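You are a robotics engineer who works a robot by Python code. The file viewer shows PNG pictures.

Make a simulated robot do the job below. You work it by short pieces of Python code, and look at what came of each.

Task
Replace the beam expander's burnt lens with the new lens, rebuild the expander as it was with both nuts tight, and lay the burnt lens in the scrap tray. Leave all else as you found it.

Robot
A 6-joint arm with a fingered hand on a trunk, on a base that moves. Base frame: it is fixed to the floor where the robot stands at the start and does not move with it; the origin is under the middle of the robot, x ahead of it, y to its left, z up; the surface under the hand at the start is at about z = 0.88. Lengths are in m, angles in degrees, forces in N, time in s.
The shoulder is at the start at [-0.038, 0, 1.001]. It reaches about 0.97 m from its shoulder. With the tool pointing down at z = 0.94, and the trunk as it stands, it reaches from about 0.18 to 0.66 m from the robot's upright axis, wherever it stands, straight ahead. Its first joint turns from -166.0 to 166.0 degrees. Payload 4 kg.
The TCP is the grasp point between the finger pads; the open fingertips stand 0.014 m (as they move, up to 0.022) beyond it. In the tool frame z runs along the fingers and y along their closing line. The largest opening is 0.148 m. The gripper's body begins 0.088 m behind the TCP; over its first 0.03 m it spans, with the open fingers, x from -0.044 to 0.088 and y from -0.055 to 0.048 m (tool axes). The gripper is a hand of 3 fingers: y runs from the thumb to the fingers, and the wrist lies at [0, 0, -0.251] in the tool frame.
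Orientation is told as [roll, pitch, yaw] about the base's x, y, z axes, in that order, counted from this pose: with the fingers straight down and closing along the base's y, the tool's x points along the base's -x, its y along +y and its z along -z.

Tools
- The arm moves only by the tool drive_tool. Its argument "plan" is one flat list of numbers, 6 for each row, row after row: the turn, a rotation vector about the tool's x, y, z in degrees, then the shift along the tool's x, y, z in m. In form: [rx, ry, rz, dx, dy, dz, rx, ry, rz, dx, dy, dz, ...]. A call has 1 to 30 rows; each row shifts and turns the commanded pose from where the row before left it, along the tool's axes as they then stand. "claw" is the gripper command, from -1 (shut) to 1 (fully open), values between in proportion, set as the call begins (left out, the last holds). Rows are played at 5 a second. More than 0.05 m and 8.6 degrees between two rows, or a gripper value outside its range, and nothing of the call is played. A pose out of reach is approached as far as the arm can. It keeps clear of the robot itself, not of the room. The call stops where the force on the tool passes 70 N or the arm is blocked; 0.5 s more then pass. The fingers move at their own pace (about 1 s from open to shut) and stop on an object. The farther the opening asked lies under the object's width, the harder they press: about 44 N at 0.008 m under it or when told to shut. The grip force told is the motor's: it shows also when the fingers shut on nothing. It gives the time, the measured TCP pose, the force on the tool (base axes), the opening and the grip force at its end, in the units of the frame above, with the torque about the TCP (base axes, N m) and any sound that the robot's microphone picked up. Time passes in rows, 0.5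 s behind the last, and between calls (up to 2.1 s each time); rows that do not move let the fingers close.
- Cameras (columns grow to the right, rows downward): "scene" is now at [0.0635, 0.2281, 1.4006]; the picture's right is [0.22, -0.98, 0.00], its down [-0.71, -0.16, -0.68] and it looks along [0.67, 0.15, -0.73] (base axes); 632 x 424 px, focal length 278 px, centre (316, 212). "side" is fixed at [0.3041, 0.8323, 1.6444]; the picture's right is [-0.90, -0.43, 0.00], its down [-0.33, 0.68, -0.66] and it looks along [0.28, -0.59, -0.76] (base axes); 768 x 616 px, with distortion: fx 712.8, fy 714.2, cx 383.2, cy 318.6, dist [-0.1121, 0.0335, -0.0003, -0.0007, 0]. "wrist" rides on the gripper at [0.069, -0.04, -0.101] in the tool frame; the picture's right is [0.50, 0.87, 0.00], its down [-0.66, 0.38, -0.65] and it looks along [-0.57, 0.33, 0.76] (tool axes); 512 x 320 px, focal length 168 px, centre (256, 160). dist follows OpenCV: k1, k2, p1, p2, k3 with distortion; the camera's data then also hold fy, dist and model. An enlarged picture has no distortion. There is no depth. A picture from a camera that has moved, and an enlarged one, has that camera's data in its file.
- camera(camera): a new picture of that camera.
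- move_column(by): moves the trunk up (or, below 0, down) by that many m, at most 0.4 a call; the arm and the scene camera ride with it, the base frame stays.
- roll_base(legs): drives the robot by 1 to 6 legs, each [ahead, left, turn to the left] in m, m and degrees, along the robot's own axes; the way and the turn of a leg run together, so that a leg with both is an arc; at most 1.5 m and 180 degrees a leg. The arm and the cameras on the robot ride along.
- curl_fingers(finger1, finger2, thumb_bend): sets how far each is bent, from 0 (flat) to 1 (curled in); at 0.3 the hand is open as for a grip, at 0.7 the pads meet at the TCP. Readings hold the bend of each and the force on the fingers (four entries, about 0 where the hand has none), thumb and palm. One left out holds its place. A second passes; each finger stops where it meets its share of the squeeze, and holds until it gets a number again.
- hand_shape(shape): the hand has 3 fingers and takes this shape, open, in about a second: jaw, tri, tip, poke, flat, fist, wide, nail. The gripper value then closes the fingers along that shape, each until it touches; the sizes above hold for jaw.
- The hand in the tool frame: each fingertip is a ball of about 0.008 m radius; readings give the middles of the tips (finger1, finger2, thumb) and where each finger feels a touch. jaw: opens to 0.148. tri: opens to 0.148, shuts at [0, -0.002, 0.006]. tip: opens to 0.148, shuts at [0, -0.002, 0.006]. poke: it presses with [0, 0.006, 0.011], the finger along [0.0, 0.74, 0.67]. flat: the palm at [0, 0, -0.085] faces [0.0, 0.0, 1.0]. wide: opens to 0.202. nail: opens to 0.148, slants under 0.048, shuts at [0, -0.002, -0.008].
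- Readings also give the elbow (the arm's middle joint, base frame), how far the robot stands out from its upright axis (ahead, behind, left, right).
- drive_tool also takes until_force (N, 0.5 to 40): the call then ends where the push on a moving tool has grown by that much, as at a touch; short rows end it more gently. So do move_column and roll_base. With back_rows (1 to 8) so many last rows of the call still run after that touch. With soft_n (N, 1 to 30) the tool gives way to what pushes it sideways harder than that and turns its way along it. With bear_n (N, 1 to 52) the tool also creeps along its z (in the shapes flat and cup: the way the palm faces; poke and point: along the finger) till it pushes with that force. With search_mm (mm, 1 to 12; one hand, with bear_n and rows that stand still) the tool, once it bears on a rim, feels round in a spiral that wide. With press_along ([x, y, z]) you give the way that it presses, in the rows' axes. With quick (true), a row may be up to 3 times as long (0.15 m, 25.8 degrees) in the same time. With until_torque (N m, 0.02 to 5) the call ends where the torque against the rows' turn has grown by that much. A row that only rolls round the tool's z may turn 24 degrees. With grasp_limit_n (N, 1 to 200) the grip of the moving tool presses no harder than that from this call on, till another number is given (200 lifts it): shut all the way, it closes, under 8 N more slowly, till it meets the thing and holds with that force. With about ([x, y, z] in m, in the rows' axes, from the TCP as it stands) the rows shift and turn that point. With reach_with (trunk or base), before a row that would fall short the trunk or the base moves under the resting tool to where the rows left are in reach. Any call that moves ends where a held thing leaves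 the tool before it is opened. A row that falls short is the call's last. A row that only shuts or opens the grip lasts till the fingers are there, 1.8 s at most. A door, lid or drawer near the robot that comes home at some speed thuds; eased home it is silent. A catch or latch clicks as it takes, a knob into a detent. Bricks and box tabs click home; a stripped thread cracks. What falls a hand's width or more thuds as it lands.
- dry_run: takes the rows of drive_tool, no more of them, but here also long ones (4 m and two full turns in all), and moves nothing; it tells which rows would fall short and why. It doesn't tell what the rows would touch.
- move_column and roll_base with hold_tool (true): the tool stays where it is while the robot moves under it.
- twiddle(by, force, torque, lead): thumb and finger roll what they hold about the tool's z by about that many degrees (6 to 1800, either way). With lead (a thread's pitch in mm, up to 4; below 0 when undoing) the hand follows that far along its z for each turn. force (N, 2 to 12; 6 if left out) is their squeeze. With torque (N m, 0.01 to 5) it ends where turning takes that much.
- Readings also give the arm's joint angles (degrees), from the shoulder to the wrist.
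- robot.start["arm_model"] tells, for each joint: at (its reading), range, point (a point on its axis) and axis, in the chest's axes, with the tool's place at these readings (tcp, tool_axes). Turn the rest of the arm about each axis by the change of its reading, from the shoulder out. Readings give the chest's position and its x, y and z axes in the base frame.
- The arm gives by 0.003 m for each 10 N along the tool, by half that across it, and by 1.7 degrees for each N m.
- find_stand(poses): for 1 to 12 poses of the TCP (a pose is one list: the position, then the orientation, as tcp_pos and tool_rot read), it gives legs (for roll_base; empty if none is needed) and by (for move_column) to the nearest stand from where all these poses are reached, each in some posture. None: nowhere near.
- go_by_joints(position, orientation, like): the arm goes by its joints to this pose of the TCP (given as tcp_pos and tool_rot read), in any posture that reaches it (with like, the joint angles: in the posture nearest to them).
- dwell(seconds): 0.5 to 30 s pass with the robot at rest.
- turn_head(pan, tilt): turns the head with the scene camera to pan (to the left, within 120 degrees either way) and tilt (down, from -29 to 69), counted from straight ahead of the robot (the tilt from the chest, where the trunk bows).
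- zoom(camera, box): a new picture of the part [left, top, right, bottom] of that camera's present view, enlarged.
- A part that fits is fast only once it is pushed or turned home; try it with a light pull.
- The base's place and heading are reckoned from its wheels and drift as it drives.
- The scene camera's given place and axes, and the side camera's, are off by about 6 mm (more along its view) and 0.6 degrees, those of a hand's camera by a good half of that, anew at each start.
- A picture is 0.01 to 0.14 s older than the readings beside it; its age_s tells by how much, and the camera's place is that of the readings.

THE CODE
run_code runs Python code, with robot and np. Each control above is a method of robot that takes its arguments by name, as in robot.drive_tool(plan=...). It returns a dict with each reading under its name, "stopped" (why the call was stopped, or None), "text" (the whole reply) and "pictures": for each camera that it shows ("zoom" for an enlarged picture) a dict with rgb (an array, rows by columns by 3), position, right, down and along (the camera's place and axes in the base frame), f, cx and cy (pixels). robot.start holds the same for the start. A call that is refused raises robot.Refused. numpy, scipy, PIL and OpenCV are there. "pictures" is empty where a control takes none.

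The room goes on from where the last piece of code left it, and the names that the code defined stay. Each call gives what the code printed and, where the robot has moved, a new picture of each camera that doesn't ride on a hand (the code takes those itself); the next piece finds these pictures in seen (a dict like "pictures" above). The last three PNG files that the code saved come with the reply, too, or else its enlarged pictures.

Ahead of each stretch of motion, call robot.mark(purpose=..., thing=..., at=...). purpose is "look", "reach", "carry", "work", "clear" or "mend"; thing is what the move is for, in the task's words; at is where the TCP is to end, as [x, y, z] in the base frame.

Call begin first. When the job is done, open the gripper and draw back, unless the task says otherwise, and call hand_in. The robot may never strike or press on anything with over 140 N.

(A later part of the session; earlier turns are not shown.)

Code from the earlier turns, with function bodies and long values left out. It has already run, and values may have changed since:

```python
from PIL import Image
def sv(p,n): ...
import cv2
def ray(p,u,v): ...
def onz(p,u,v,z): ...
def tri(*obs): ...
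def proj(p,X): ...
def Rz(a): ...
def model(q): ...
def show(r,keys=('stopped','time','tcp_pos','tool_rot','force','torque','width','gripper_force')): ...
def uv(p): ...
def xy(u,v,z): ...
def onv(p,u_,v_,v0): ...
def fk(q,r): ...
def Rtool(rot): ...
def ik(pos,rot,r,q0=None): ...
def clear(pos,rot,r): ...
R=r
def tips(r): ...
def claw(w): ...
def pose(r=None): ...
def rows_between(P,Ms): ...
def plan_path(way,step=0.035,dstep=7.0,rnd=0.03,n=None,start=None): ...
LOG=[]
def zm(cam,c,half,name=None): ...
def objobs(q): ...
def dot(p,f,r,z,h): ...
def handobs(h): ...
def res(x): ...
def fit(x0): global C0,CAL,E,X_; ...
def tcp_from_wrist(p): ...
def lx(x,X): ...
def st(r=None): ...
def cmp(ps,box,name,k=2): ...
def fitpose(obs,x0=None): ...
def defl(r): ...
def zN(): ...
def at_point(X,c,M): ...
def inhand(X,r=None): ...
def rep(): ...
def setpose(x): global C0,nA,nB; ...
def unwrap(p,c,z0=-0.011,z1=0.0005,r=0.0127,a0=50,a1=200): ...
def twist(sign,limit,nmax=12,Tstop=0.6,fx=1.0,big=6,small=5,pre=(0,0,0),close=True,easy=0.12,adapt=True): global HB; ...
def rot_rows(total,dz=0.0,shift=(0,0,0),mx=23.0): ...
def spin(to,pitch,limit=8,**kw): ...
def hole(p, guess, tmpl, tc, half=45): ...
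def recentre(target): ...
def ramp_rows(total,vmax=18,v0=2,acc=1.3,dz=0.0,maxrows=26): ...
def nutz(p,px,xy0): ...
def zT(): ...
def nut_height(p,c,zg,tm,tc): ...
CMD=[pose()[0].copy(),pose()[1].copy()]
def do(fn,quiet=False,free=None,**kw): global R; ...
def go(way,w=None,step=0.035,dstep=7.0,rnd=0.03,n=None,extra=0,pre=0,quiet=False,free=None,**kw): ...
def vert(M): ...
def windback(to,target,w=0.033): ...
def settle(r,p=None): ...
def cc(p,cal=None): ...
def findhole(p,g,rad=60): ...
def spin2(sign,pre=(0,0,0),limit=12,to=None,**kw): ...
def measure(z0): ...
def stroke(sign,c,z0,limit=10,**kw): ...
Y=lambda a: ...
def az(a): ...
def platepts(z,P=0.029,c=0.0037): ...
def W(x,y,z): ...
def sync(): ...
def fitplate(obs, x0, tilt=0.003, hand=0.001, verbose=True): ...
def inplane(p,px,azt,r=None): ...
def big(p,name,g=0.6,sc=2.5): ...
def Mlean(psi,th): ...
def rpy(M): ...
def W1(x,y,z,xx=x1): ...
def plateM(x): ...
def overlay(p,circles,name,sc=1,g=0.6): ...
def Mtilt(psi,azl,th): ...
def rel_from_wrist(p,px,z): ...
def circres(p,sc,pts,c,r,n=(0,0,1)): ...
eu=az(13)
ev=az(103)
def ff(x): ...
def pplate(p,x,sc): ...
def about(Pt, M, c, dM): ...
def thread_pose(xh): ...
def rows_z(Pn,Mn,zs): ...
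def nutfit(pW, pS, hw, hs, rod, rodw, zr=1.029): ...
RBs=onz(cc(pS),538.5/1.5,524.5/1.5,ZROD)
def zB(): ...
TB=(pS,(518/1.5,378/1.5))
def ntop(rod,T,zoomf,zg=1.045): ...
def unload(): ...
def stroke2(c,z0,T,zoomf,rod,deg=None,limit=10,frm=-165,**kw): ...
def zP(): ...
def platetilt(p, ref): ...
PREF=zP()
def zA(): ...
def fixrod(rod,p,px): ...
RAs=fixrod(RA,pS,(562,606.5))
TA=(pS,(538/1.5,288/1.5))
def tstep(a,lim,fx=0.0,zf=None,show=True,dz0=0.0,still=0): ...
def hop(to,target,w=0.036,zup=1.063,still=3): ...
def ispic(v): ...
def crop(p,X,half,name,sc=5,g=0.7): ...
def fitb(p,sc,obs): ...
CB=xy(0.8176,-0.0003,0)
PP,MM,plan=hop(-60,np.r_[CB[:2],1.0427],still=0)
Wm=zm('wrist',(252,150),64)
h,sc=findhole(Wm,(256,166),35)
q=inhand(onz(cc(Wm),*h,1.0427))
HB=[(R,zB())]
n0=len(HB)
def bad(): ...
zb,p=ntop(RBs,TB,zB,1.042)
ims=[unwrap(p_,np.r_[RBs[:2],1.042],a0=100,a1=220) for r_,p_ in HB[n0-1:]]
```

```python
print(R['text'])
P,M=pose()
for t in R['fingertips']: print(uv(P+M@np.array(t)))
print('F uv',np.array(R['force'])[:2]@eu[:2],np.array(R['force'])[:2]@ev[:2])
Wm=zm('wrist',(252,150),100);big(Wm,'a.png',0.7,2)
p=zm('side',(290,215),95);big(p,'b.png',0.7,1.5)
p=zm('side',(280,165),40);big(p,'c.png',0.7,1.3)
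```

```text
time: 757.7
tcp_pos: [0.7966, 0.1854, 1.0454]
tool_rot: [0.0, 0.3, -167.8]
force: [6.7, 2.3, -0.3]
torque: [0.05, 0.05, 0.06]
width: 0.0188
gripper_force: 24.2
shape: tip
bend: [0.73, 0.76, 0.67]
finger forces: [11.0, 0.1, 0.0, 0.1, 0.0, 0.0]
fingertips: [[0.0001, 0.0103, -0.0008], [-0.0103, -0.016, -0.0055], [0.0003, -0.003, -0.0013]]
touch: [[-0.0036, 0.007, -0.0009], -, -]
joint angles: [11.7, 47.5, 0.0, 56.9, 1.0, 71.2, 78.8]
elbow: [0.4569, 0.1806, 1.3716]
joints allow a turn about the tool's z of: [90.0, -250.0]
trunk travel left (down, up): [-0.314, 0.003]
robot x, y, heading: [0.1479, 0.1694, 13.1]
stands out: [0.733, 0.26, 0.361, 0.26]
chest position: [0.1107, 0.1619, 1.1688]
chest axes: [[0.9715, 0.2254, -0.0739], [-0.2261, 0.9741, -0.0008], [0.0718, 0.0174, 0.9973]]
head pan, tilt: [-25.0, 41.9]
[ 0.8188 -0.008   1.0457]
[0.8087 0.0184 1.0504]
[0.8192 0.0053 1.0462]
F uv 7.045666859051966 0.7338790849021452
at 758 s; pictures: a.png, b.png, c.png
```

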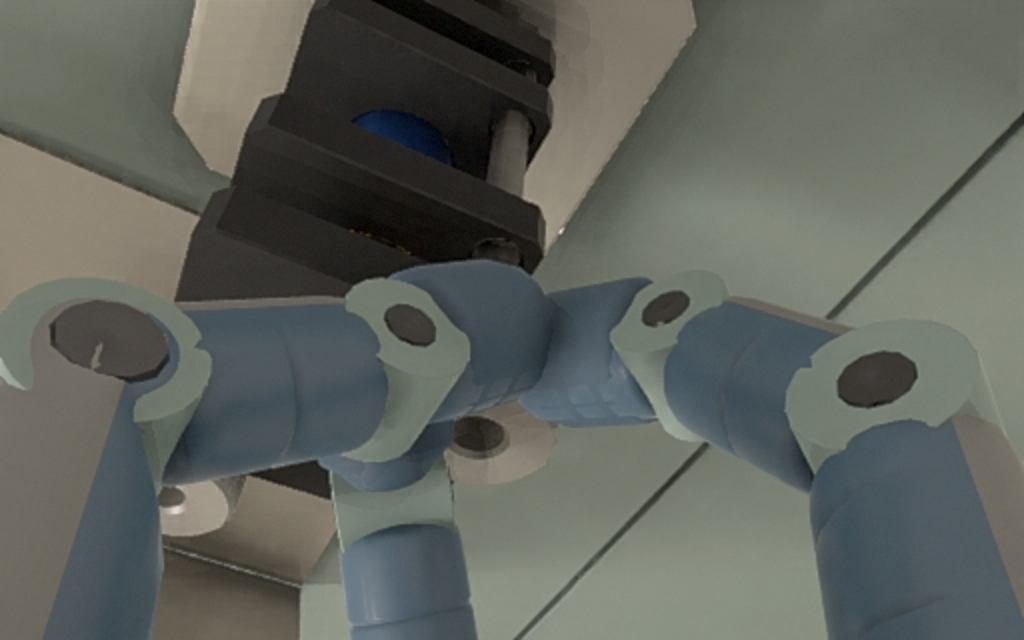

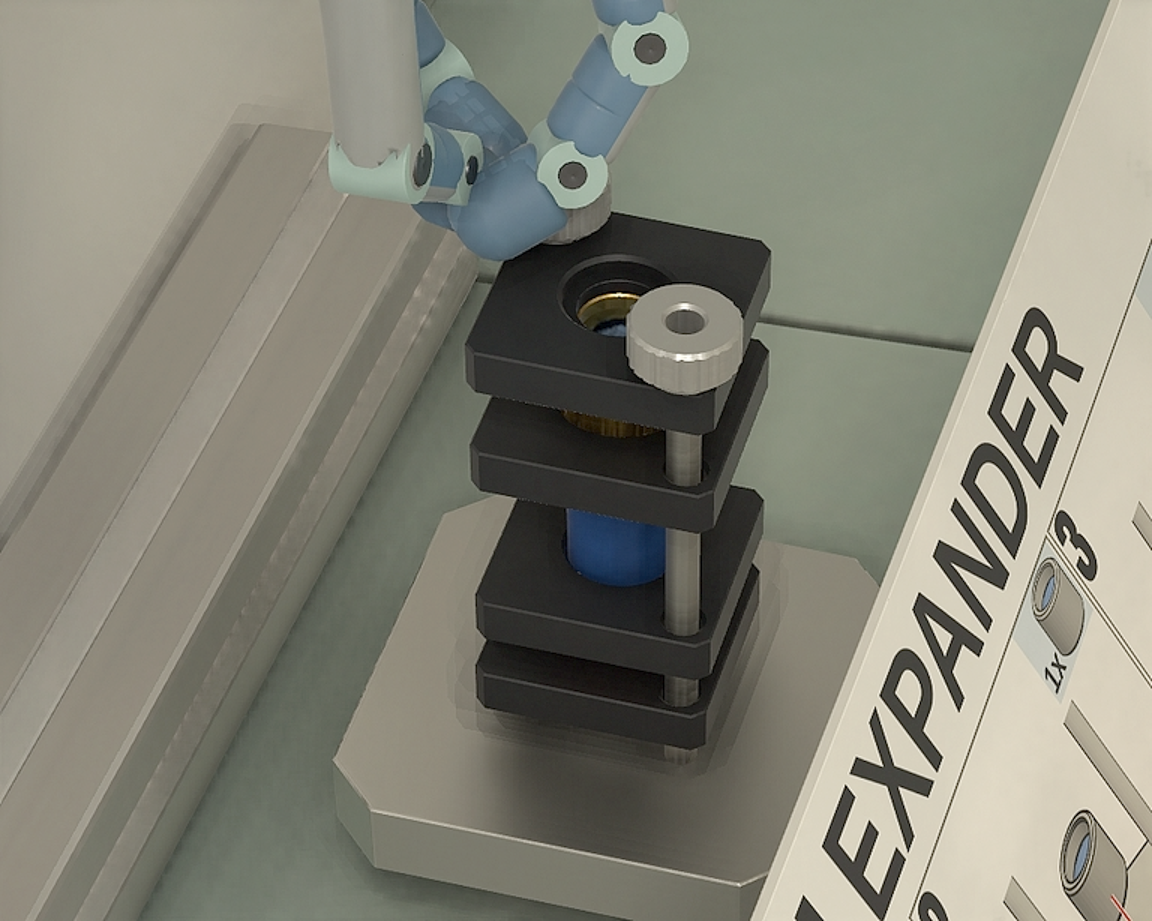

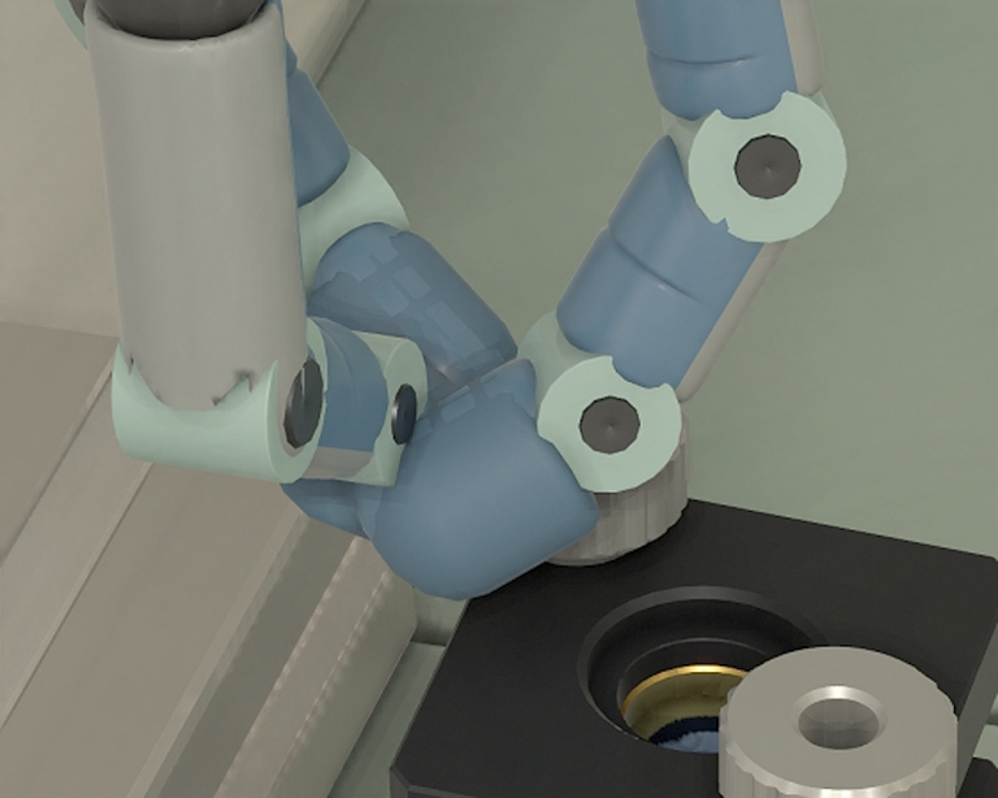

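```python
P0=CMD[0].copy();print(uv(P0))
dvec=np.r_[eu[:2]*0.021+ev[:2]*0.002,-0.005]
robot.mark(purpose='mend',thing='beam expander',at=[float(x) for x in P0+dvec])
for k in range(3):
    PP=[CMD[0].copy()+dvec/3*t for t in np.linspace(0,1,6)]
    do('drive_tool',quiet=True,plan=rows_between(PP,[CMD[1]]*6),free=False)
    print(uv(R['tcp_pos']),'F uv',round(np.array(R['force'])[:2]@eu[:2],1),round(np.array(R['force'])[:2]@ev[:2],1),R['force'][2],R['finger forces'],R['fingertips'],R['stopped'],[l for l in R['text'].split('\n') if 'sound' in l or 'thud' in l])
    if np.linalg.norm(R['force'])<1.5 or np.linalg.norm(R['force'])>14: break
p=zm('side',(290,215),95);big(p,'b.png',0.7,1.5)
p=zm('side',(280,165),40);big(p,'c.png',0.7,1.3)
```

```text
[0.8173 0.0007 1.0424]
[0.8273 0.0024 1.0459] F uv 9.4 4.2 5.4 [0.0, 0.0, 0.0, 0.0, 0.1, 0.0] [[0.005, 0.0065, 0.0066], [-0.0078, -0.0154, 0.0007], [-0.0007, 0.0002, 0.0021]] None []
[0.8326 0.0048 1.0452] F uv 4.8 8.0 4.9 [0.0, 0.1, 0.0, 0.0, 0.0, 0.0] [[0.0112, 0.0061, 0.006], [-0.0116, -0.0129, -0.0005], [-0.0001, -0.0047, 0.001]] None []
[0.8341 0.0092 1.0489] F uv -1.1 10.3 7.1 [0.1, 11.8, 0.0, 0.2, 0.0, 0.0] [[0.0117, 0.007, 0.0053], [-0.0125, -0.0031, 0.0031], [0.0003, -0.0142, 0.0053]] stopped in row 5: the held thing left the tool; the commanded pose is now the measured one []
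at 763 s; pictures: scene, side, b.png, c.png
```

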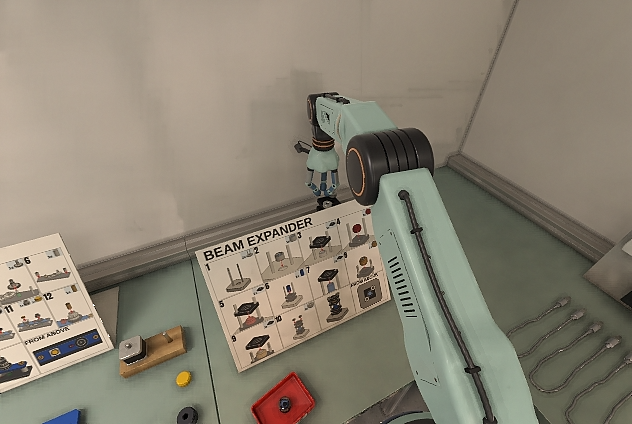

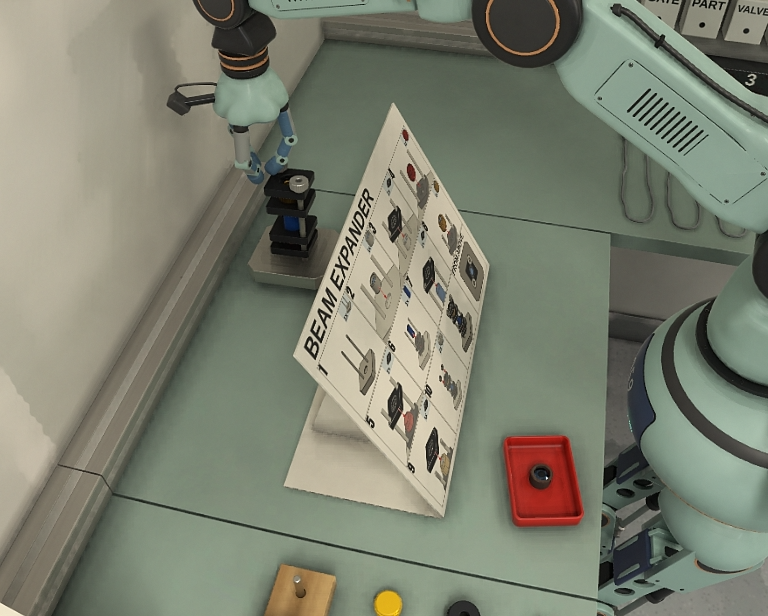

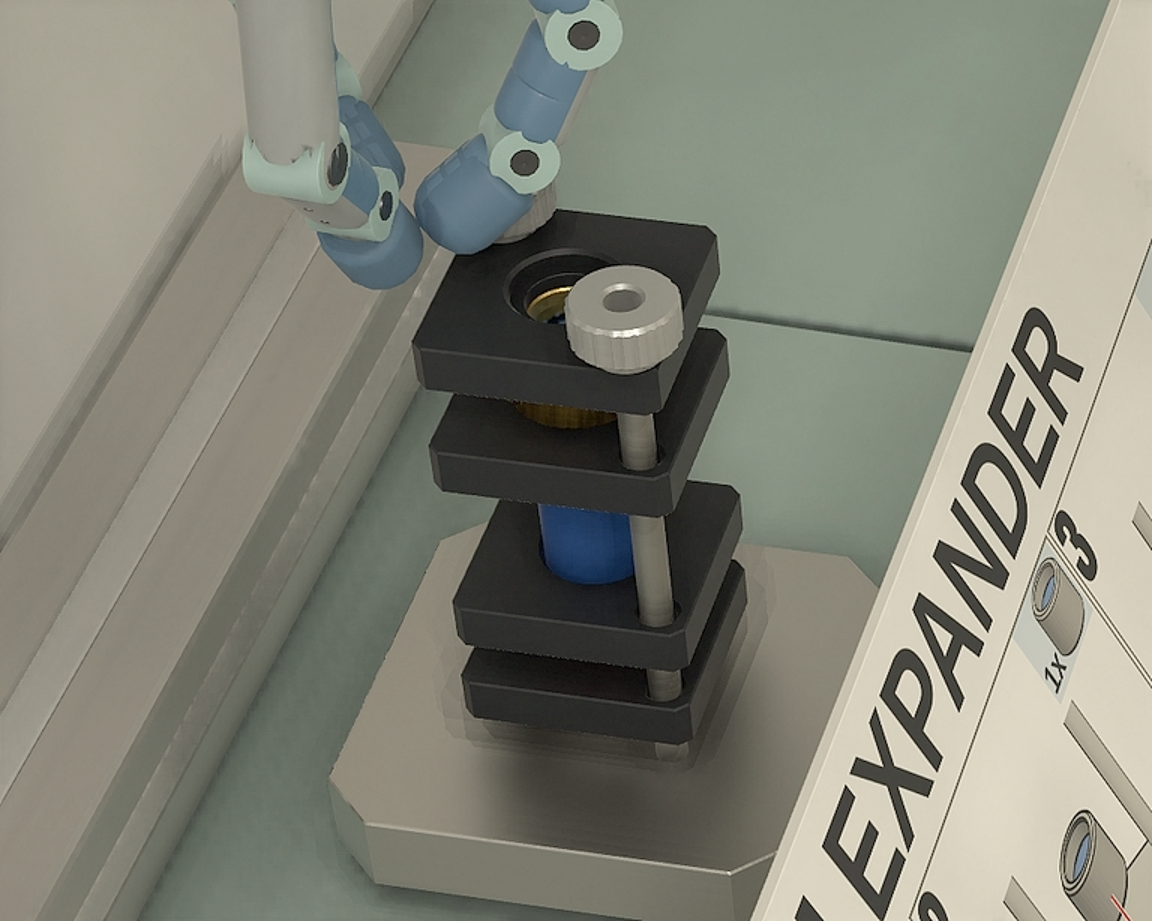

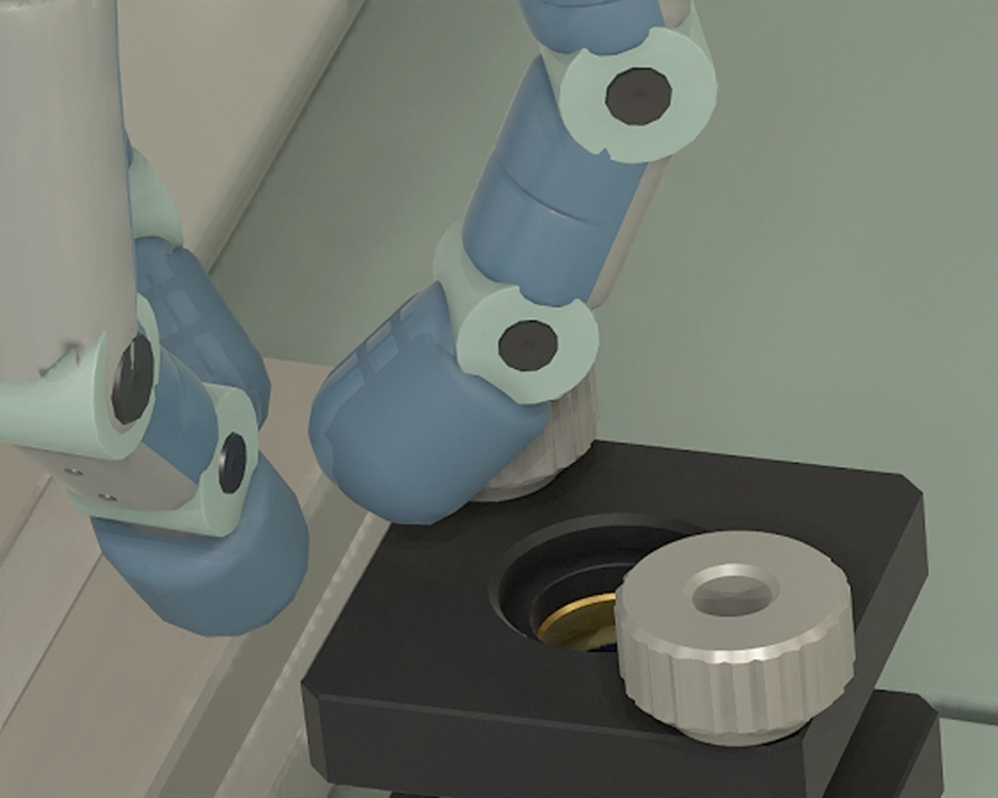

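```python
sync()
robot.mark(purpose='mend',thing='beam expander',at=[float(x) for x in CMD[0]+np.r_[ev[:2]*0.024,0]])
for k in range(6):
    F=np.array(R['force']);dv=np.r_[F[:2]/np.linalg.norm(F[:2]),0]*0.005
    PP=[CMD[0].copy()+dv*t for t in np.linspace(0,1,4)]
    do('drive_tool',quiet=True,plan=rows_between(PP,[CMD[1]]*4),free=False)
    print(uv(R['tcp_pos']),'F uv',round(np.array(R['force'])[:2]@eu[:2],1),round(np.array(R['force'])[:2]@ev[:2],1),R['force'][2],R['finger forces'],R['fingertips'],R['stopped'],[l for l in R['text'].split('\n') if 'sound' in l or 'thud' in l])
    if np.linalg.norm(R['force'])<2.5 or np.linalg.norm(R['force'])>16 or R['stopped']: break
p=zm('side',(290,215),95);big(p,'b.png',0.7,1.5)
p=zm('side',(280,165),40);big(p,'c.png',0.7,1.3)
```

```text
[0.834  0.014  1.0513] F uv -0.8 10.1 13.0 [0.1, 15.7, 0.0, 0.0, 0.1, 0.0] [[0.0117, 0.007, 0.0053], [-0.0115, 0.0061, 0.0053], [0.0003, -0.0142, 0.0053]] None []
at 764 s; pictures: scene, side, b.png, c.png
```

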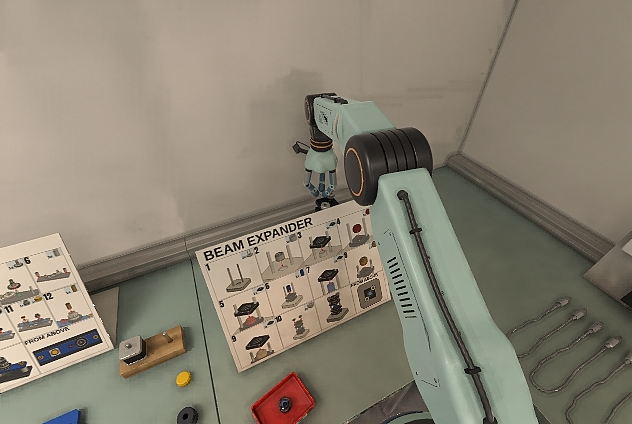

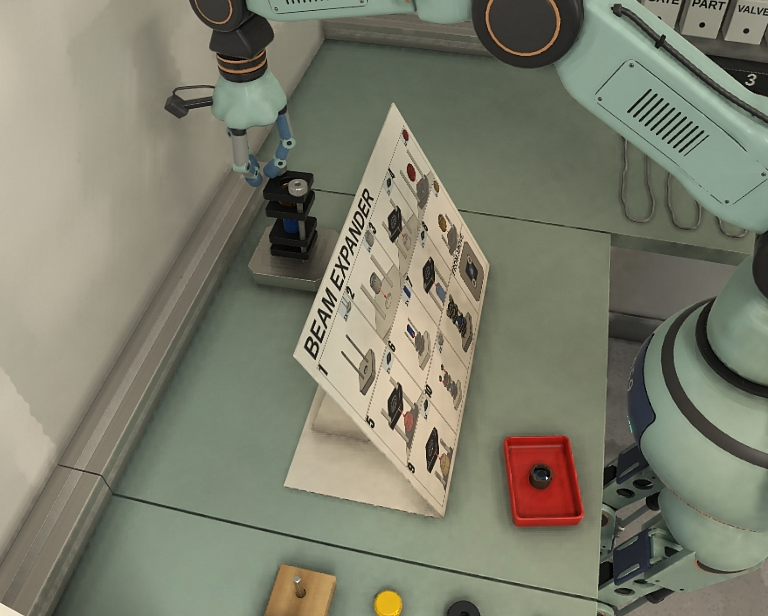

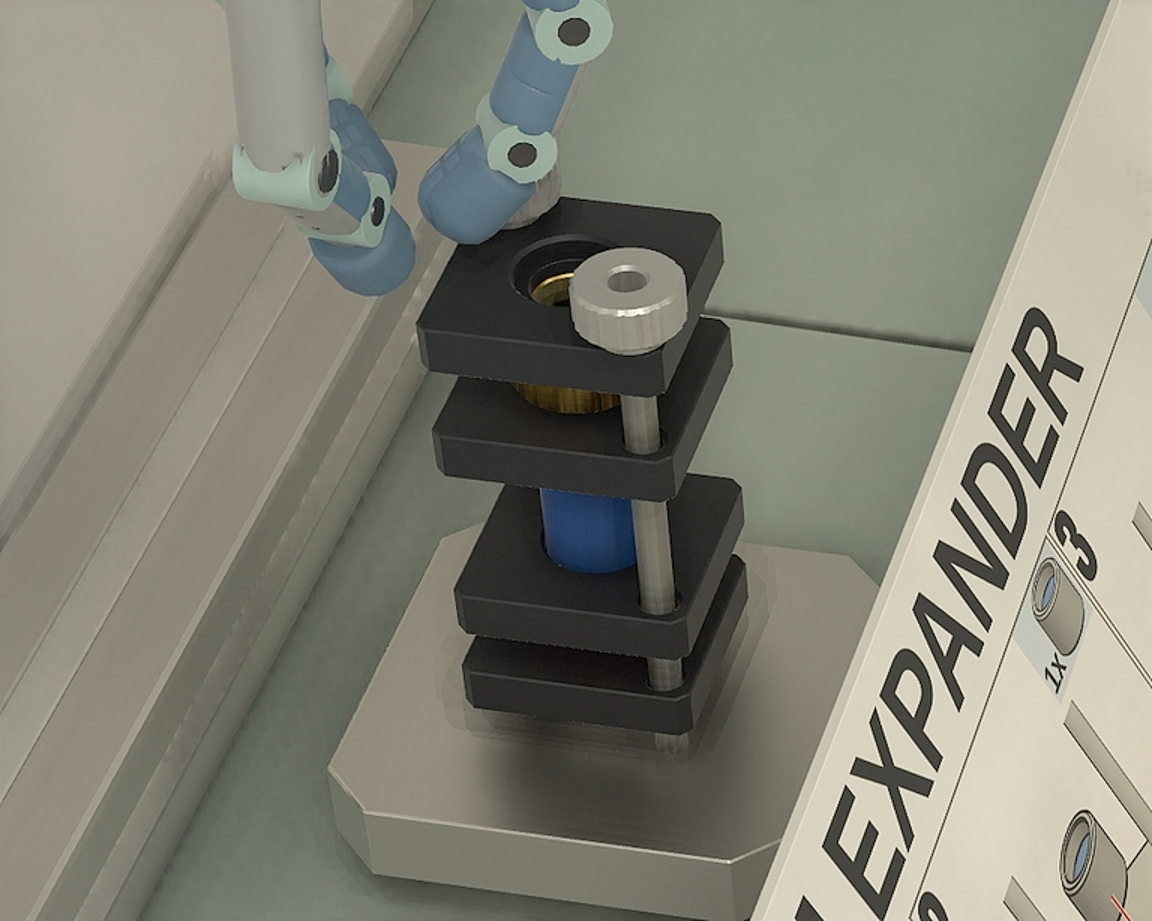

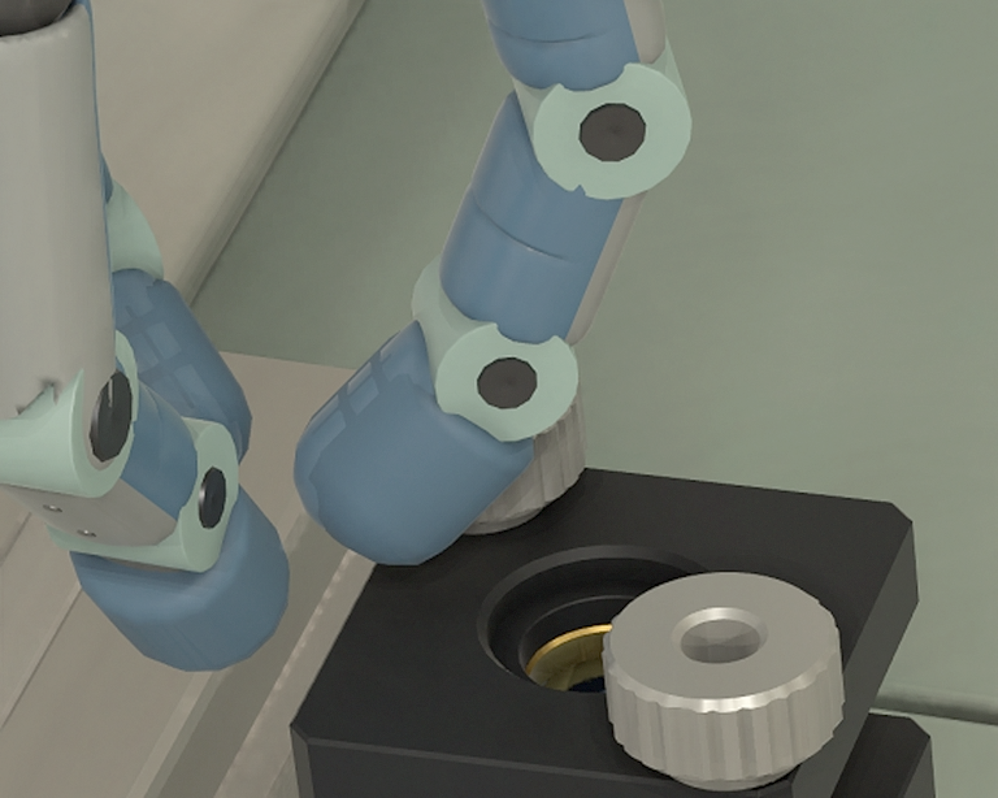

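```python
for k in range(7):
    F=np.array(R['force']);dv=np.r_[F[:2]/np.linalg.norm(F[:2])*0.004,np.clip(0.00018*F[2],0,0.0022)]
    PP=[CMD[0].copy()+dv*t for t in np.linspace(0,1,4)]
    do('drive_tool',quiet=True,plan=rows_between(PP,[CMD[1]]*4),free=False)
    print(uv(R['tcp_pos']),'F uv',round(np.array(R['force'])[:2]@eu[:2],1),round(np.array(R['force'])[:2]@ev[:2],1),R['force'][2],R['finger forces'],R['fingertips'],R['stopped'],[l for l in R['text'].split('\n') if 'sound' in l or 'thud' in l])
    if np.linalg.norm(R['force'])<2.5 or np.linalg.norm(R['force'])>20 or R['stopped']: break
p=zm('side',(290,215),95);big(p,'b.png',0.7,1.5)
p=zm('side',(280,175),40);big(p,'c.png',0.7,1.3)
```

```text
[0.8343 0.017  1.0511] F uv 1.0 10.4 7.3 [0.0, 12.2, 0.0, 0.0, 0.0, 0.1] [[0.0117, 0.007, 0.0053], [-0.013, 0.0083, 0.006], [0.0003, -0.0142, 0.0053]] None []
[0.8362 0.0212 1.0511] F uv 1.6 9.2 4.5 [0.0, 10.7, 0.1, 0.0, 0.0, 0.1] [[0.0117, 0.007, 0.0053], [-0.013, 0.0083, 0.006], [0.0003, -0.0142, 0.0053]] None []
[0.8363 0.0247 1.0502] F uv 0.3 8.3 0.1 [0.1, 9.0, 0.0, 0.0, 0.0, 0.0] [[0.0117, 0.007, 0.0053], [-0.0126, 0.008, 0.0072], [0.0003, -0.0142, 0.0053]] None []
[0.8357 0.0277 1.0504] F uv -0.9 5.4 1.0 [0.0, 5.2, 0.0, 0.1, 0.0, 0.0] [[0.0117, 0.007, 0.0053], [-0.0131, 0.0098, 0.0069], [0.0003, -0.0142, 0.0053]] None []
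[0.8351 0.0293 1.0472] F uv 0.1 0.3 0.9 [0.0, 0.0, 0.1, 0.0, 0.0, 0.0] [[0.0117, 0.007, 0.0053], [-0.0127, 0.0077, 0.0054], [0.0003, -0.0142, 0.0053]] None []
at 770 s; pictures: scene, side, b.png, c.png
```

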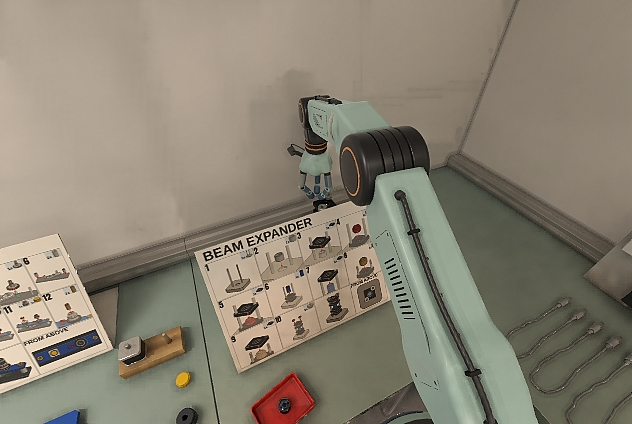

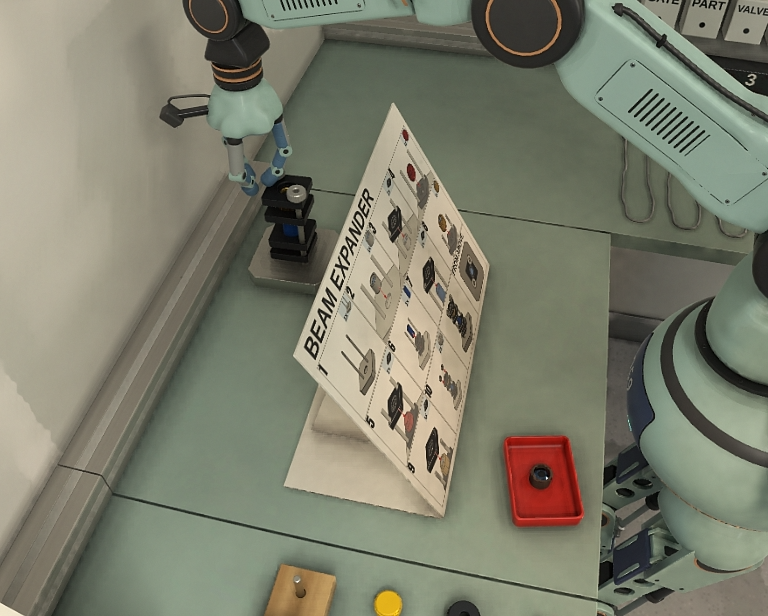

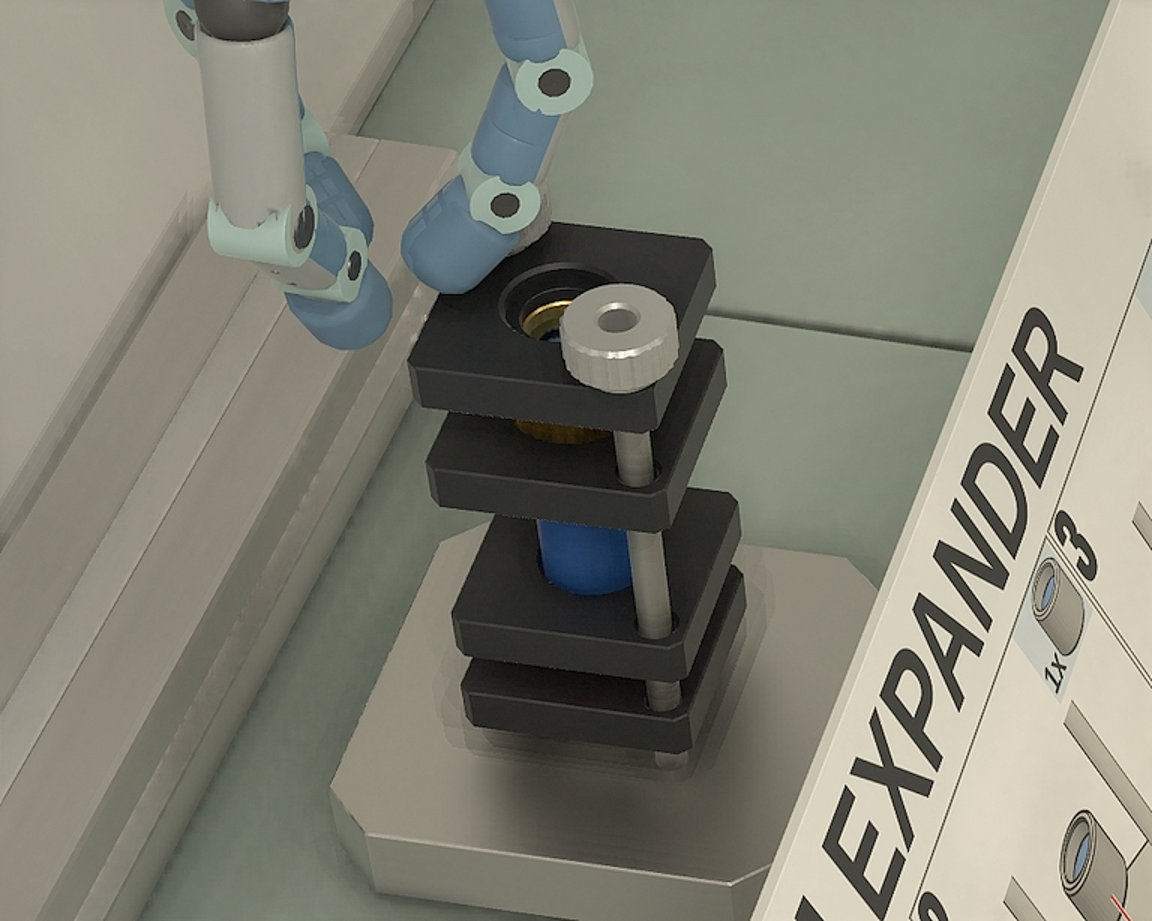

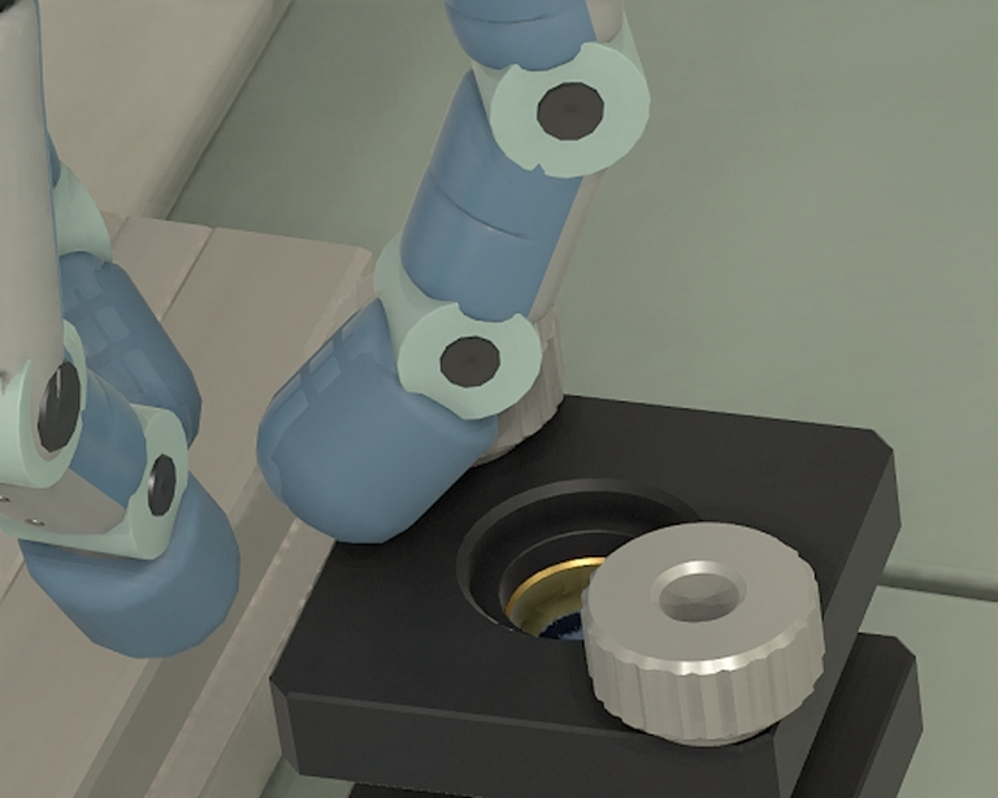

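```python
for r in LOG:
    if 14<r['time']<292 and (r['gripper_force']>12):
        d,rr=defl(r);P,M=pose(r)
        print(r['time'],'J7',r['joint angles'][6],'T',r['torque'][2],'Ft',(M.T@np.array(r['force'])).round(0),'ff',[r['finger forces'][i] for i in (0,1,4)],'g',r['gripper_force'],'d',d,'r',rr,'z',round(P[2],4),'v',uv(P)[1])
```

```text
0.1 T -0.16 Ft [4. 1. 0.] ff [21.8, 13.7, 29.6] g 26.0 d [2.2, -11.2, 0.9] r [17.8, 18.1, 16.7] z 1.041 v 0.03372623236506488
107.8 J7 -110.6 T 0.02 Ft [  8.  -5. -13.] ff [0.1, 18.0, 0.0] g 21.7 d [-11.3, -3.2, 0.8] r [12.3, 4.7, 15.4] z 1.05 v 0.030792841824633294
108.9 J7 -110.6 T -0.01 Ft [ 3. -3.  1.] ff [0.1, 0.0, 0.0] g 13.3 d [-10.9, -6.9, -0.3] r [11.3, 8.3, 4.2] z 1.0527 v 0.029635254442639227
114.2 J7 -86.4 T 0.02 Ft [ 0. -2.  0.] ff [27.0, 28.6, 28.5] g 30.7 d [-0.7, -0.1, 0.2] r [16.9, 18.2, 15.9] z 1.0425 v 0.0357127128293574
115.2 J7 -98.5 T -0.1 Ft [ 3. -3. -0.] ff [35.9, 44.0, 42.6] g 44.5 d [3.7, 4.7, -0.4] r [16.1, 20.0, 16.0] z 1.0428 v 0.03561171375982213
115.9 J7 -98.4 T -0.2 Ft [ 2. -3.  1.] ff [36.8, 44.3, 42.6] g 44.1 d [2.6, 4.7, -0.4] r [16.1, 20.0, 16.0] z 1.0428 v 0.035625896722809185
116.6 J7 -98.2 T -0.31 Ft [ 3. -3. -0.] ff [37.7, 44.8, 42.8] g 43.7 d [2.6, 3.6, -0.4] r [16.1, 19.3, 16.0] z 1.0421 v 0.03534461805773967
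117.3 J7 -98.1 T -0.38 Ft [ 2. -2.  1.] ff [39.1, 45.4, 43.1] g 43.9 d [1.1, 3.6, -0.4] r [15.0, 19.3, 16.0] z 1.042 v 0.03535583999049252
117.8 J7 -98.0 T -0.45 Ft [ 2. -2.  0.] ff [40.4, 47.1, 42.8] g 44.3 d [1.1, 2.2, -0.4] r [15.0, 20.3, 16.0] z 1.0413 v 0.035063991268930936
122.9 J7 -98.5 T -0.05 Ft [-2.  2.  3.] ff [8.4, 12.9, 9.6] g 18.0 d [-0.4, -1.2, -0.9] r [17.7, 20.0, 17.6] z 1.0428 v 0.03772024430839265
123.4 J7 -94.8 T 0.04 Ft [-0.  3.  2.] ff [14.1, 15.0, 12.5] g 18.3 d [-0.3, -1.7, 0.1] r [16.8, 18.8, 17.2] z 1.0435 v 0.03826370244238835
124.1 J7 -90.6 T 0.14 Ft [-3.  3.  1.] ff [13.9, 15.9, 13.0] g 18.1 d [-0.6, -2.1, 0.1] r [16.5, 19.2, 17.2] z 1.0431 v 0.037228967704847564
124.8 J7 -86.7 T 0.21 Ft [-2.  2.  1.] ff [13.4, 16.6, 13.8] g 17.9 d [-2.3, -2.1, 0.1] r [17.8, 19.2, 17.2] z 1.0422 v 0.03757937921288951
125.5 J7 -82.4 T 0.22 Ft [-2.  1.  0.] ff [15.5, 15.6, 13.0] g 18.2 d [-2.3, -1.0, 0.1] r [17.8, 18.7, 17.2] z 1.0424 v 0.03808452340333224
126.0 J7 -79.0 T 0.26 Ft [-3.  2.  2.] ff [14.9, 18.2, 11.8] g 18.4 d [-1.7, 1.1, -0.1] r [17.5, 20.1, 16.6] z 1.0434 v 0.03716638754519657
126.7 J7 -74.5 T 0.24 Ft [1. 1. 1.] ff [15.3, 18.2, 11.4] g 17.5 d [-1.7, 0.0, -0.6] r [17.5, 19.8, 16.2] z 1.0447 v 0.0377059667257236
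127.4 J7 -71.0 T 0.28 Ft [ 1. -4.  2.] ff [16.9, 15.8, 9.9] g 18.0 d [-1.7, 4.7, 0.3] r [17.5, 20.2, 15.2] z 1.0438 v 0.03723302339051738
134.6 J7 -89.2 T -0.02 Ft [-3. -1. -1.] ff [12.9, 15.3, 13.8] g 17.3 d [-0.2, -0.3, 0.1] r [17.0, 19.5, 18.2] z 1.0428 v -0.004169371813932675
135.4 J7 -93.9 T -0.07 Ft [-0. -1. -1.] ff [14.8, 18.2, 16.8] g 23.9 d [0.7, 2.7, 0.1] r [16.2, 19.6, 17.0] z 1.0414 v -0.0026733171936350335
136.1 J7 -99.3 T -0.18 Ft [ 2.  0. -1.] ff [17.5, 23.3, 21.0] g 23.9 d [2.1, 2.7, 0.1] r [16.1, 19.6, 17.6] z 1.0417 v -0.00391483055711803
136.6 J7 -104.1 T -0.18 Ft [2. 0. 0.] ff [18.0, 23.4, 22.6] g 23.5 d [2.5, 2.7, 0.1] r [15.9, 19.6, 17.6] z 1.0415 v -0.004887797549238565
137.3 J7 -109.2 T -0.16 Ft [-2. -1. -1.] ff [21.4, 20.4, 20.5] g 24.1 d [3.7, 2.9, 0.1] r [17.1, 18.4, 17.6] z 1.0433 v -0.005189208298723719
138.0 J7 -113.8 T -0.31 Ft [-3. -1. -0.] ff [22.1, 20.2, 22.6] g 23.7 d [3.7, 2.9, -0.1] r [17.1, 18.4, 17.4] z 1.0413 v -0.003941586558600076
139.7 J7 -115.2 T -0.5 Ft [-0. -2.  3.] ff [41.8, 37.7, 44.2] g 44.0 d [3.7, 1.1, 0.4] r [17.1, 17.8, 17.2] z 1.0417 v -0.005342935441950754
140.5 J7 -118.5 T -0.44 Ft [-2. -1.  1.] ff [45.1, 36.1, 43.7] g 44.4 d [1.4, 0.4, 0.4] r [17.8, 16.6, 17.2] z 1.0422 v -0.00410987743848121
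141.6 J7 -125.5 T 0.01 Ft [-1. -0.  1.] ff [0.0, 0.0, 0.1] g 34.4 d [-18.9, -14.4, 0.6] r [21.6, 23.0, 12.5] z 1.0439 v -0.0024144711697678257
146.6 J7 -94.5 T -0.09 Ft [-1.  3. -0.] ff [19.5, 17.9, 17.3] g 21.8 d [2.7, 0.5, -0.1] r [17.9, 19.6, 16.7] z 1.0384 v -0.005042923978485881
147.3 J7 -100.4 T -0.14 Ft [-1.  4.  1.] ff [22.2, 17.6, 17.5] g 22.2 d [2.7, 1.4, -0.1] r [17.6, 19.5, 16.7] z 1.0381 v -0.005005860208891986
147.9 J7 -106.1 T -0.25 Ft [-1.  4. -1.] ff [24.1, 16.9, 18.4] g 21.7 d [4.8, 2.3, -0.1] r [19.0, 18.8, 16.7] z 1.0389 v -0.004250166587022331
148.5 J7 -112.3 T -0.41 Ft [-4.  4. -0.] ff [28.4, 17.9, 19.6] g 21.6 d [6.1, 3.5, -0.1] r [18.5, 18.1, 16.7] z 1.0373 v -0.004708318058455539
152.2 J7 -99.1 T 0.02 Ft [-1. -2.  3.] ff [15.7, 16.8, 15.7] g 28.2 d [-0.9, 0.9, 0.5] r [18.2, 18.6, 17.1] z 1.0415 v -0.004126441584043426
152.8 J7 -105.0 T -0.03 Ft [2. 0. 4.] ff [22.1, 24.5, 21.3] g 28.0 d [0.5, 2.0, 0.5] r [16.9, 18.7, 16.9] z 1.0412 v -0.005993222800750999
153.4 J7 -111.0 T -0.1 Ft [3. 1. 5.] ff [21.9, 25.2, 21.9] g 27.9 d [1.8, 3.6, -0.7] r [16.5, 19.4, 16.4] z 1.0424 v -0.005844591743511843
154.1 J7 -116.9 T -0.19 Ft [2. 0. 5.] ff [22.4, 25.2, 22.1] g 28.4 d [3.9, 3.6, -0.7] r [17.7, 19.4, 16.4] z 1.0432 v -0.005629590227081176
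154.8 J7 -120.8 T -0.18 Ft [-2. -1.  4.] ff [26.4, 24.1, 21.1] g 27.8 d [3.7, 4.0, -0.7] r [18.6, 17.3, 16.4] z 1.0433 v -0.004501366081399768
155.5 J7 -124.4 T -0.33 Ft [-3. -1.  4.] ff [28.7, 24.9, 21.4] g 28.0 d [3.7, 3.9, -0.7] r [18.6, 16.8, 16.4] z 1.0432 v -0.004627502007821692
156.2 J7 -129.1 T 0.03 Ft [ 4. -7.  0.] ff [0.0, 0.0, 8.8] g 28.3 d [-10.9, -14.8, -0.3] r [13.8, 16.2, 11.4] z 1.0462 v -0.008135796060612528
161.7 J7 -89.4 T 0.03 Ft [1. 1. 2.] ff [18.3, 17.7, 17.3] g 20.4 d [-0.6, 0.6, -0.3] r [17.7, 18.8, 16.2] z 1.0437 v -0.0056996775519364004
162.4 J7 -95.2 T -0.06 Ft [2. 1. 2.] ff [16.8, 18.4, 16.6] g 20.1 d [0.7, 1.6, -0.3] r [17.8, 19.0, 16.2] z 1.0445 v -0.005055100395489165
163.0 J7 -101.2 T -0.11 Ft [1. 2. 4.] ff [16.3, 19.3, 16.4] g 20.5 d [3.1, 2.4, 0.4] r [19.1, 19.1, 16.0] z 1.0445 v -0.0052347402290400455
163.6 J7 -107.3 T -0.23 Ft [1. 1. 0.] ff [17.1, 19.5, 16.9] g 20.3 d [3.1, 2.4, 0.4] r [19.1, 19.1, 16.0] z 1.0445 v -0.006216360872586648
164.4 J7 -112.9 T -0.16 Ft [-3. -1. -0.] ff [17.6, 20.0, 18.1] g 20.0 d [1.5, 1.6, -0.8] r [17.9, 19.0, 16.7] z 1.0429 v -0.004594814378444222
165.0 J7 -118.7 T -0.19 Ft [0. 1. 1.] ff [19.1, 19.6, 17.3] g 20.0 d [1.5, 1.5, -0.1] r [17.9, 18.6, 16.7] z 1.0448 v -0.004533382893035943
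166.1 J7 -134.7 T -0.19 Ft [-2. -1. -1.] ff [13.0, 13.9, 11.3] g 14.1 d [-0.7, -0.3, -0.2] r [18.0, 18.2, 17.2] z 1.0448 v -0.0052275389004845735
186.3 J7 145.3 T -0.14 Ft [ 1. -0. -1.] ff [16.5, 15.8, 16.0] g 17.2 d [1.1, 3.3, -0.1] r [16.1, 19.5, 18.6] z 1.0447 v -0.005993677500664499
188.3 J7 113.0 T -0.13 Ft [-2. -3. -0.] ff [17.5, 12.7, 17.3] g 17.2 d [-2.8, -4.1, 0.4] r [17.0, 17.2, 18.7] z 1.046 v -0.005138313825058675
190.7 J7 53.1 T -0.13 Ft [ 5. -1.  0.] ff [13.1, 9.7, 14.5] g 12.7 d [0.8, 1.3, 0.4] r [17.0, 17.8, 18.7] z 1.0467 v -0.006240407704525547
192.7 J7 -17.2 T -0.05 Ft [ 3.  3. -0.] ff [14.1, 10.3, 12.5] g 13.1 d [-3.2, -0.7, 0.4] r [18.5, 18.0, 18.8] z 1.0458 v -0.006442895099844056
195.8 J7 -165.1 T -0.04 Ft [-1.  3. -0.] ff [13.2, 11.3, 11.1] g 13.4 d [0.7, -0.3, 0.4] r [16.5, 19.7, 18.8] z 1.046 v -0.004868815935636267
206.7 J7 -165.2 T -0.02 Ft [-1.  3.  1.] ff [10.0, 12.3, 9.9] g 13.8 d [1.2, -0.2, -0.7] r [16.7, 18.9, 18.5] z 1.0461 v -0.005872845453391662
268.2 J7 148.8 T 0.0 Ft [0. 0. 0.] ff [12.8, 13.8, 13.4] g 16.6 d [-0.4, -0.3, 0.4] r [17.5, 18.4, 18.8] z 1.0435 v 0.03770494462879879
268.9 J7 142.7 T -0.04 Ft [-1.  2.  1.] ff [12.4, 14.0, 13.4] g 20.3 d [1.3, 1.0, 0.4] r [17.0, 17.4, 18.8] z 1.0426 v 0.03728177959508956
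269.6 J7 137.0 T -0.15 Ft [1. 0. 3.] ff [17.9, 18.9, 20.3] g 24.1 d [2.7, 3.2, 0.2] r [17.1, 18.0, 17.8] z 1.0426 v 0.03877075638479337
270.4 J7 131.3 T -0.2 Ft [2. 1. 0.] ff [20.2, 19.9, 21.1] g 23.8 d [2.8, 3.9, 0.2] r [17.4, 18.0, 17.8] z 1.0414 v 0.037878316403564045
271.1 J7 125.5 T -0.29 Ft [ 2. -0. -1.] ff [20.0, 21.3, 20.0] g 23.7 d [-0.3, 3.3, 0.2] r [16.7, 18.4, 17.8] z 1.043 v 0.03698653424870164
271.8 J7 119.2 T -0.03 Ft [-6. -2.  0.] ff [19.8, 16.5, 18.6] g 24.3 d [-7.3, -3.6, -0.2] r [18.9, 17.3, 17.1] z 1.0423 v 0.0405875099563461
280.7 J7 -165.2 T -0.04 Ft [-10.   1.  -1.] ff [9.3, 9.9, 10.5] g 12.1 d [0.2, 1.0, -0.3] r [17.9, 16.6, 18.7] z 1.0467 v 0.03969758945483874
at 770 s; pictures: none, as the robot has not moved
```

```python
cur3=zm('side',(290,245),60);big(cur3,'c.png',0.7,1.5)
pA=zA()
x_,y_=[int(round(v)) for v in TA[1]];g_=lambda q:cv2.GaussianBlur(q['rgb'].astype(np.float32).mean(2),(0,0),1.0)
def holepx(p,T):
    x,y=[int(round(v)) for v in T[1]];t=g_(T[0])[y-44:y+45,x-66:x+67];m=cv2.matchTemplate(g_(p),t,cv2.TM_CCOEFF_NORMED);yy,xx=np.unravel_index(m.argmax(),m.shape)
    return np.array([xx+66+T[1][0]-x,yy+44+T[1][1]-y]),m.max()
h,s=holepx(pA,TA);print(h,s,uv(onz(cc(pA),h[0]+0.33,h[1]+0.33,1.04178)),'before',uv(onz(cc(pA),367,351.3,1.04178)))
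sync()
robot.mark(purpose='mend',thing='first nut',at=[float(x) for x in np.r_[CB[:2],1.0427]])
P0=CMD[0].copy()
go([(P0+np.array([0,0,0.019]),Y(190))],n=4)
go([(np.r_[CB[:2],1.064],Y(174))],w=0.038,n=5)
pB=zB();big(pB,'a.png',0.8,1.2)
h,s=holepx(pB,TB);print(h,s,uv(onz(cc(pB),h[0]+0.33,h[1]+0.33,1.0418)))
Wm=zm('wrist',(252,130),64);big(Wm,'b.png',0.8,1.6)
```

```text
[356.6667 343.    ] 0.97125095 [0.774  0.037  1.0418] before [0.7728 0.0379 1.0418]
stop None | t 771.2 | uvz [0.8352 0.03   1.0656] rot [  -0.3    0.2 -169.8] F [-0.5, -0.4, 0.2] T [-0.03, -0.02, -0.01] w 0.012 g 0.0 ff [0.0, 0.0, 0.0, 0.0, 0.1, 0.0] bend [0.67, 0.66, 0.67] tips [[0.0117, 0.007, 0.0053], [-0.0127, 0.0077, 0.0054], [0.0003, -0.0142, 0.0053]] J [9.1, 49.4, 0.0, 49.7, 0.9, 76.6, 83.7] chest [0.1428 0.1322 1.1693]
stop None | t 772.6 | uvz [0.818  0.0004 1.0644] rot [  0.1   0.1 174.1] F [-0.1, -0.4, 1.5] T [0.0, -0.02, 0.03] w 0.0373 g 0.0 ff [0.1, 0.1, 0.0, 0.1, 0.0, 0.0] bend [0.6, 0.6, 0.6] tips [[0.0224, 0.0128, 0.006], [-0.0231, 0.0134, 0.006], [-0.0003, -0.0269, 0.0067]] J [11.8, 46.9, 0.0, 54.8, 0.8, 74.1, 97.0] chest [0.1428 0.1322 1.1693]
[359.3333 283.    ] 0.95344734 [ 0.8172 -0.0028  1.0418]
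at 773 s; pictures: scene, side, c.png, a.png, b.png
```

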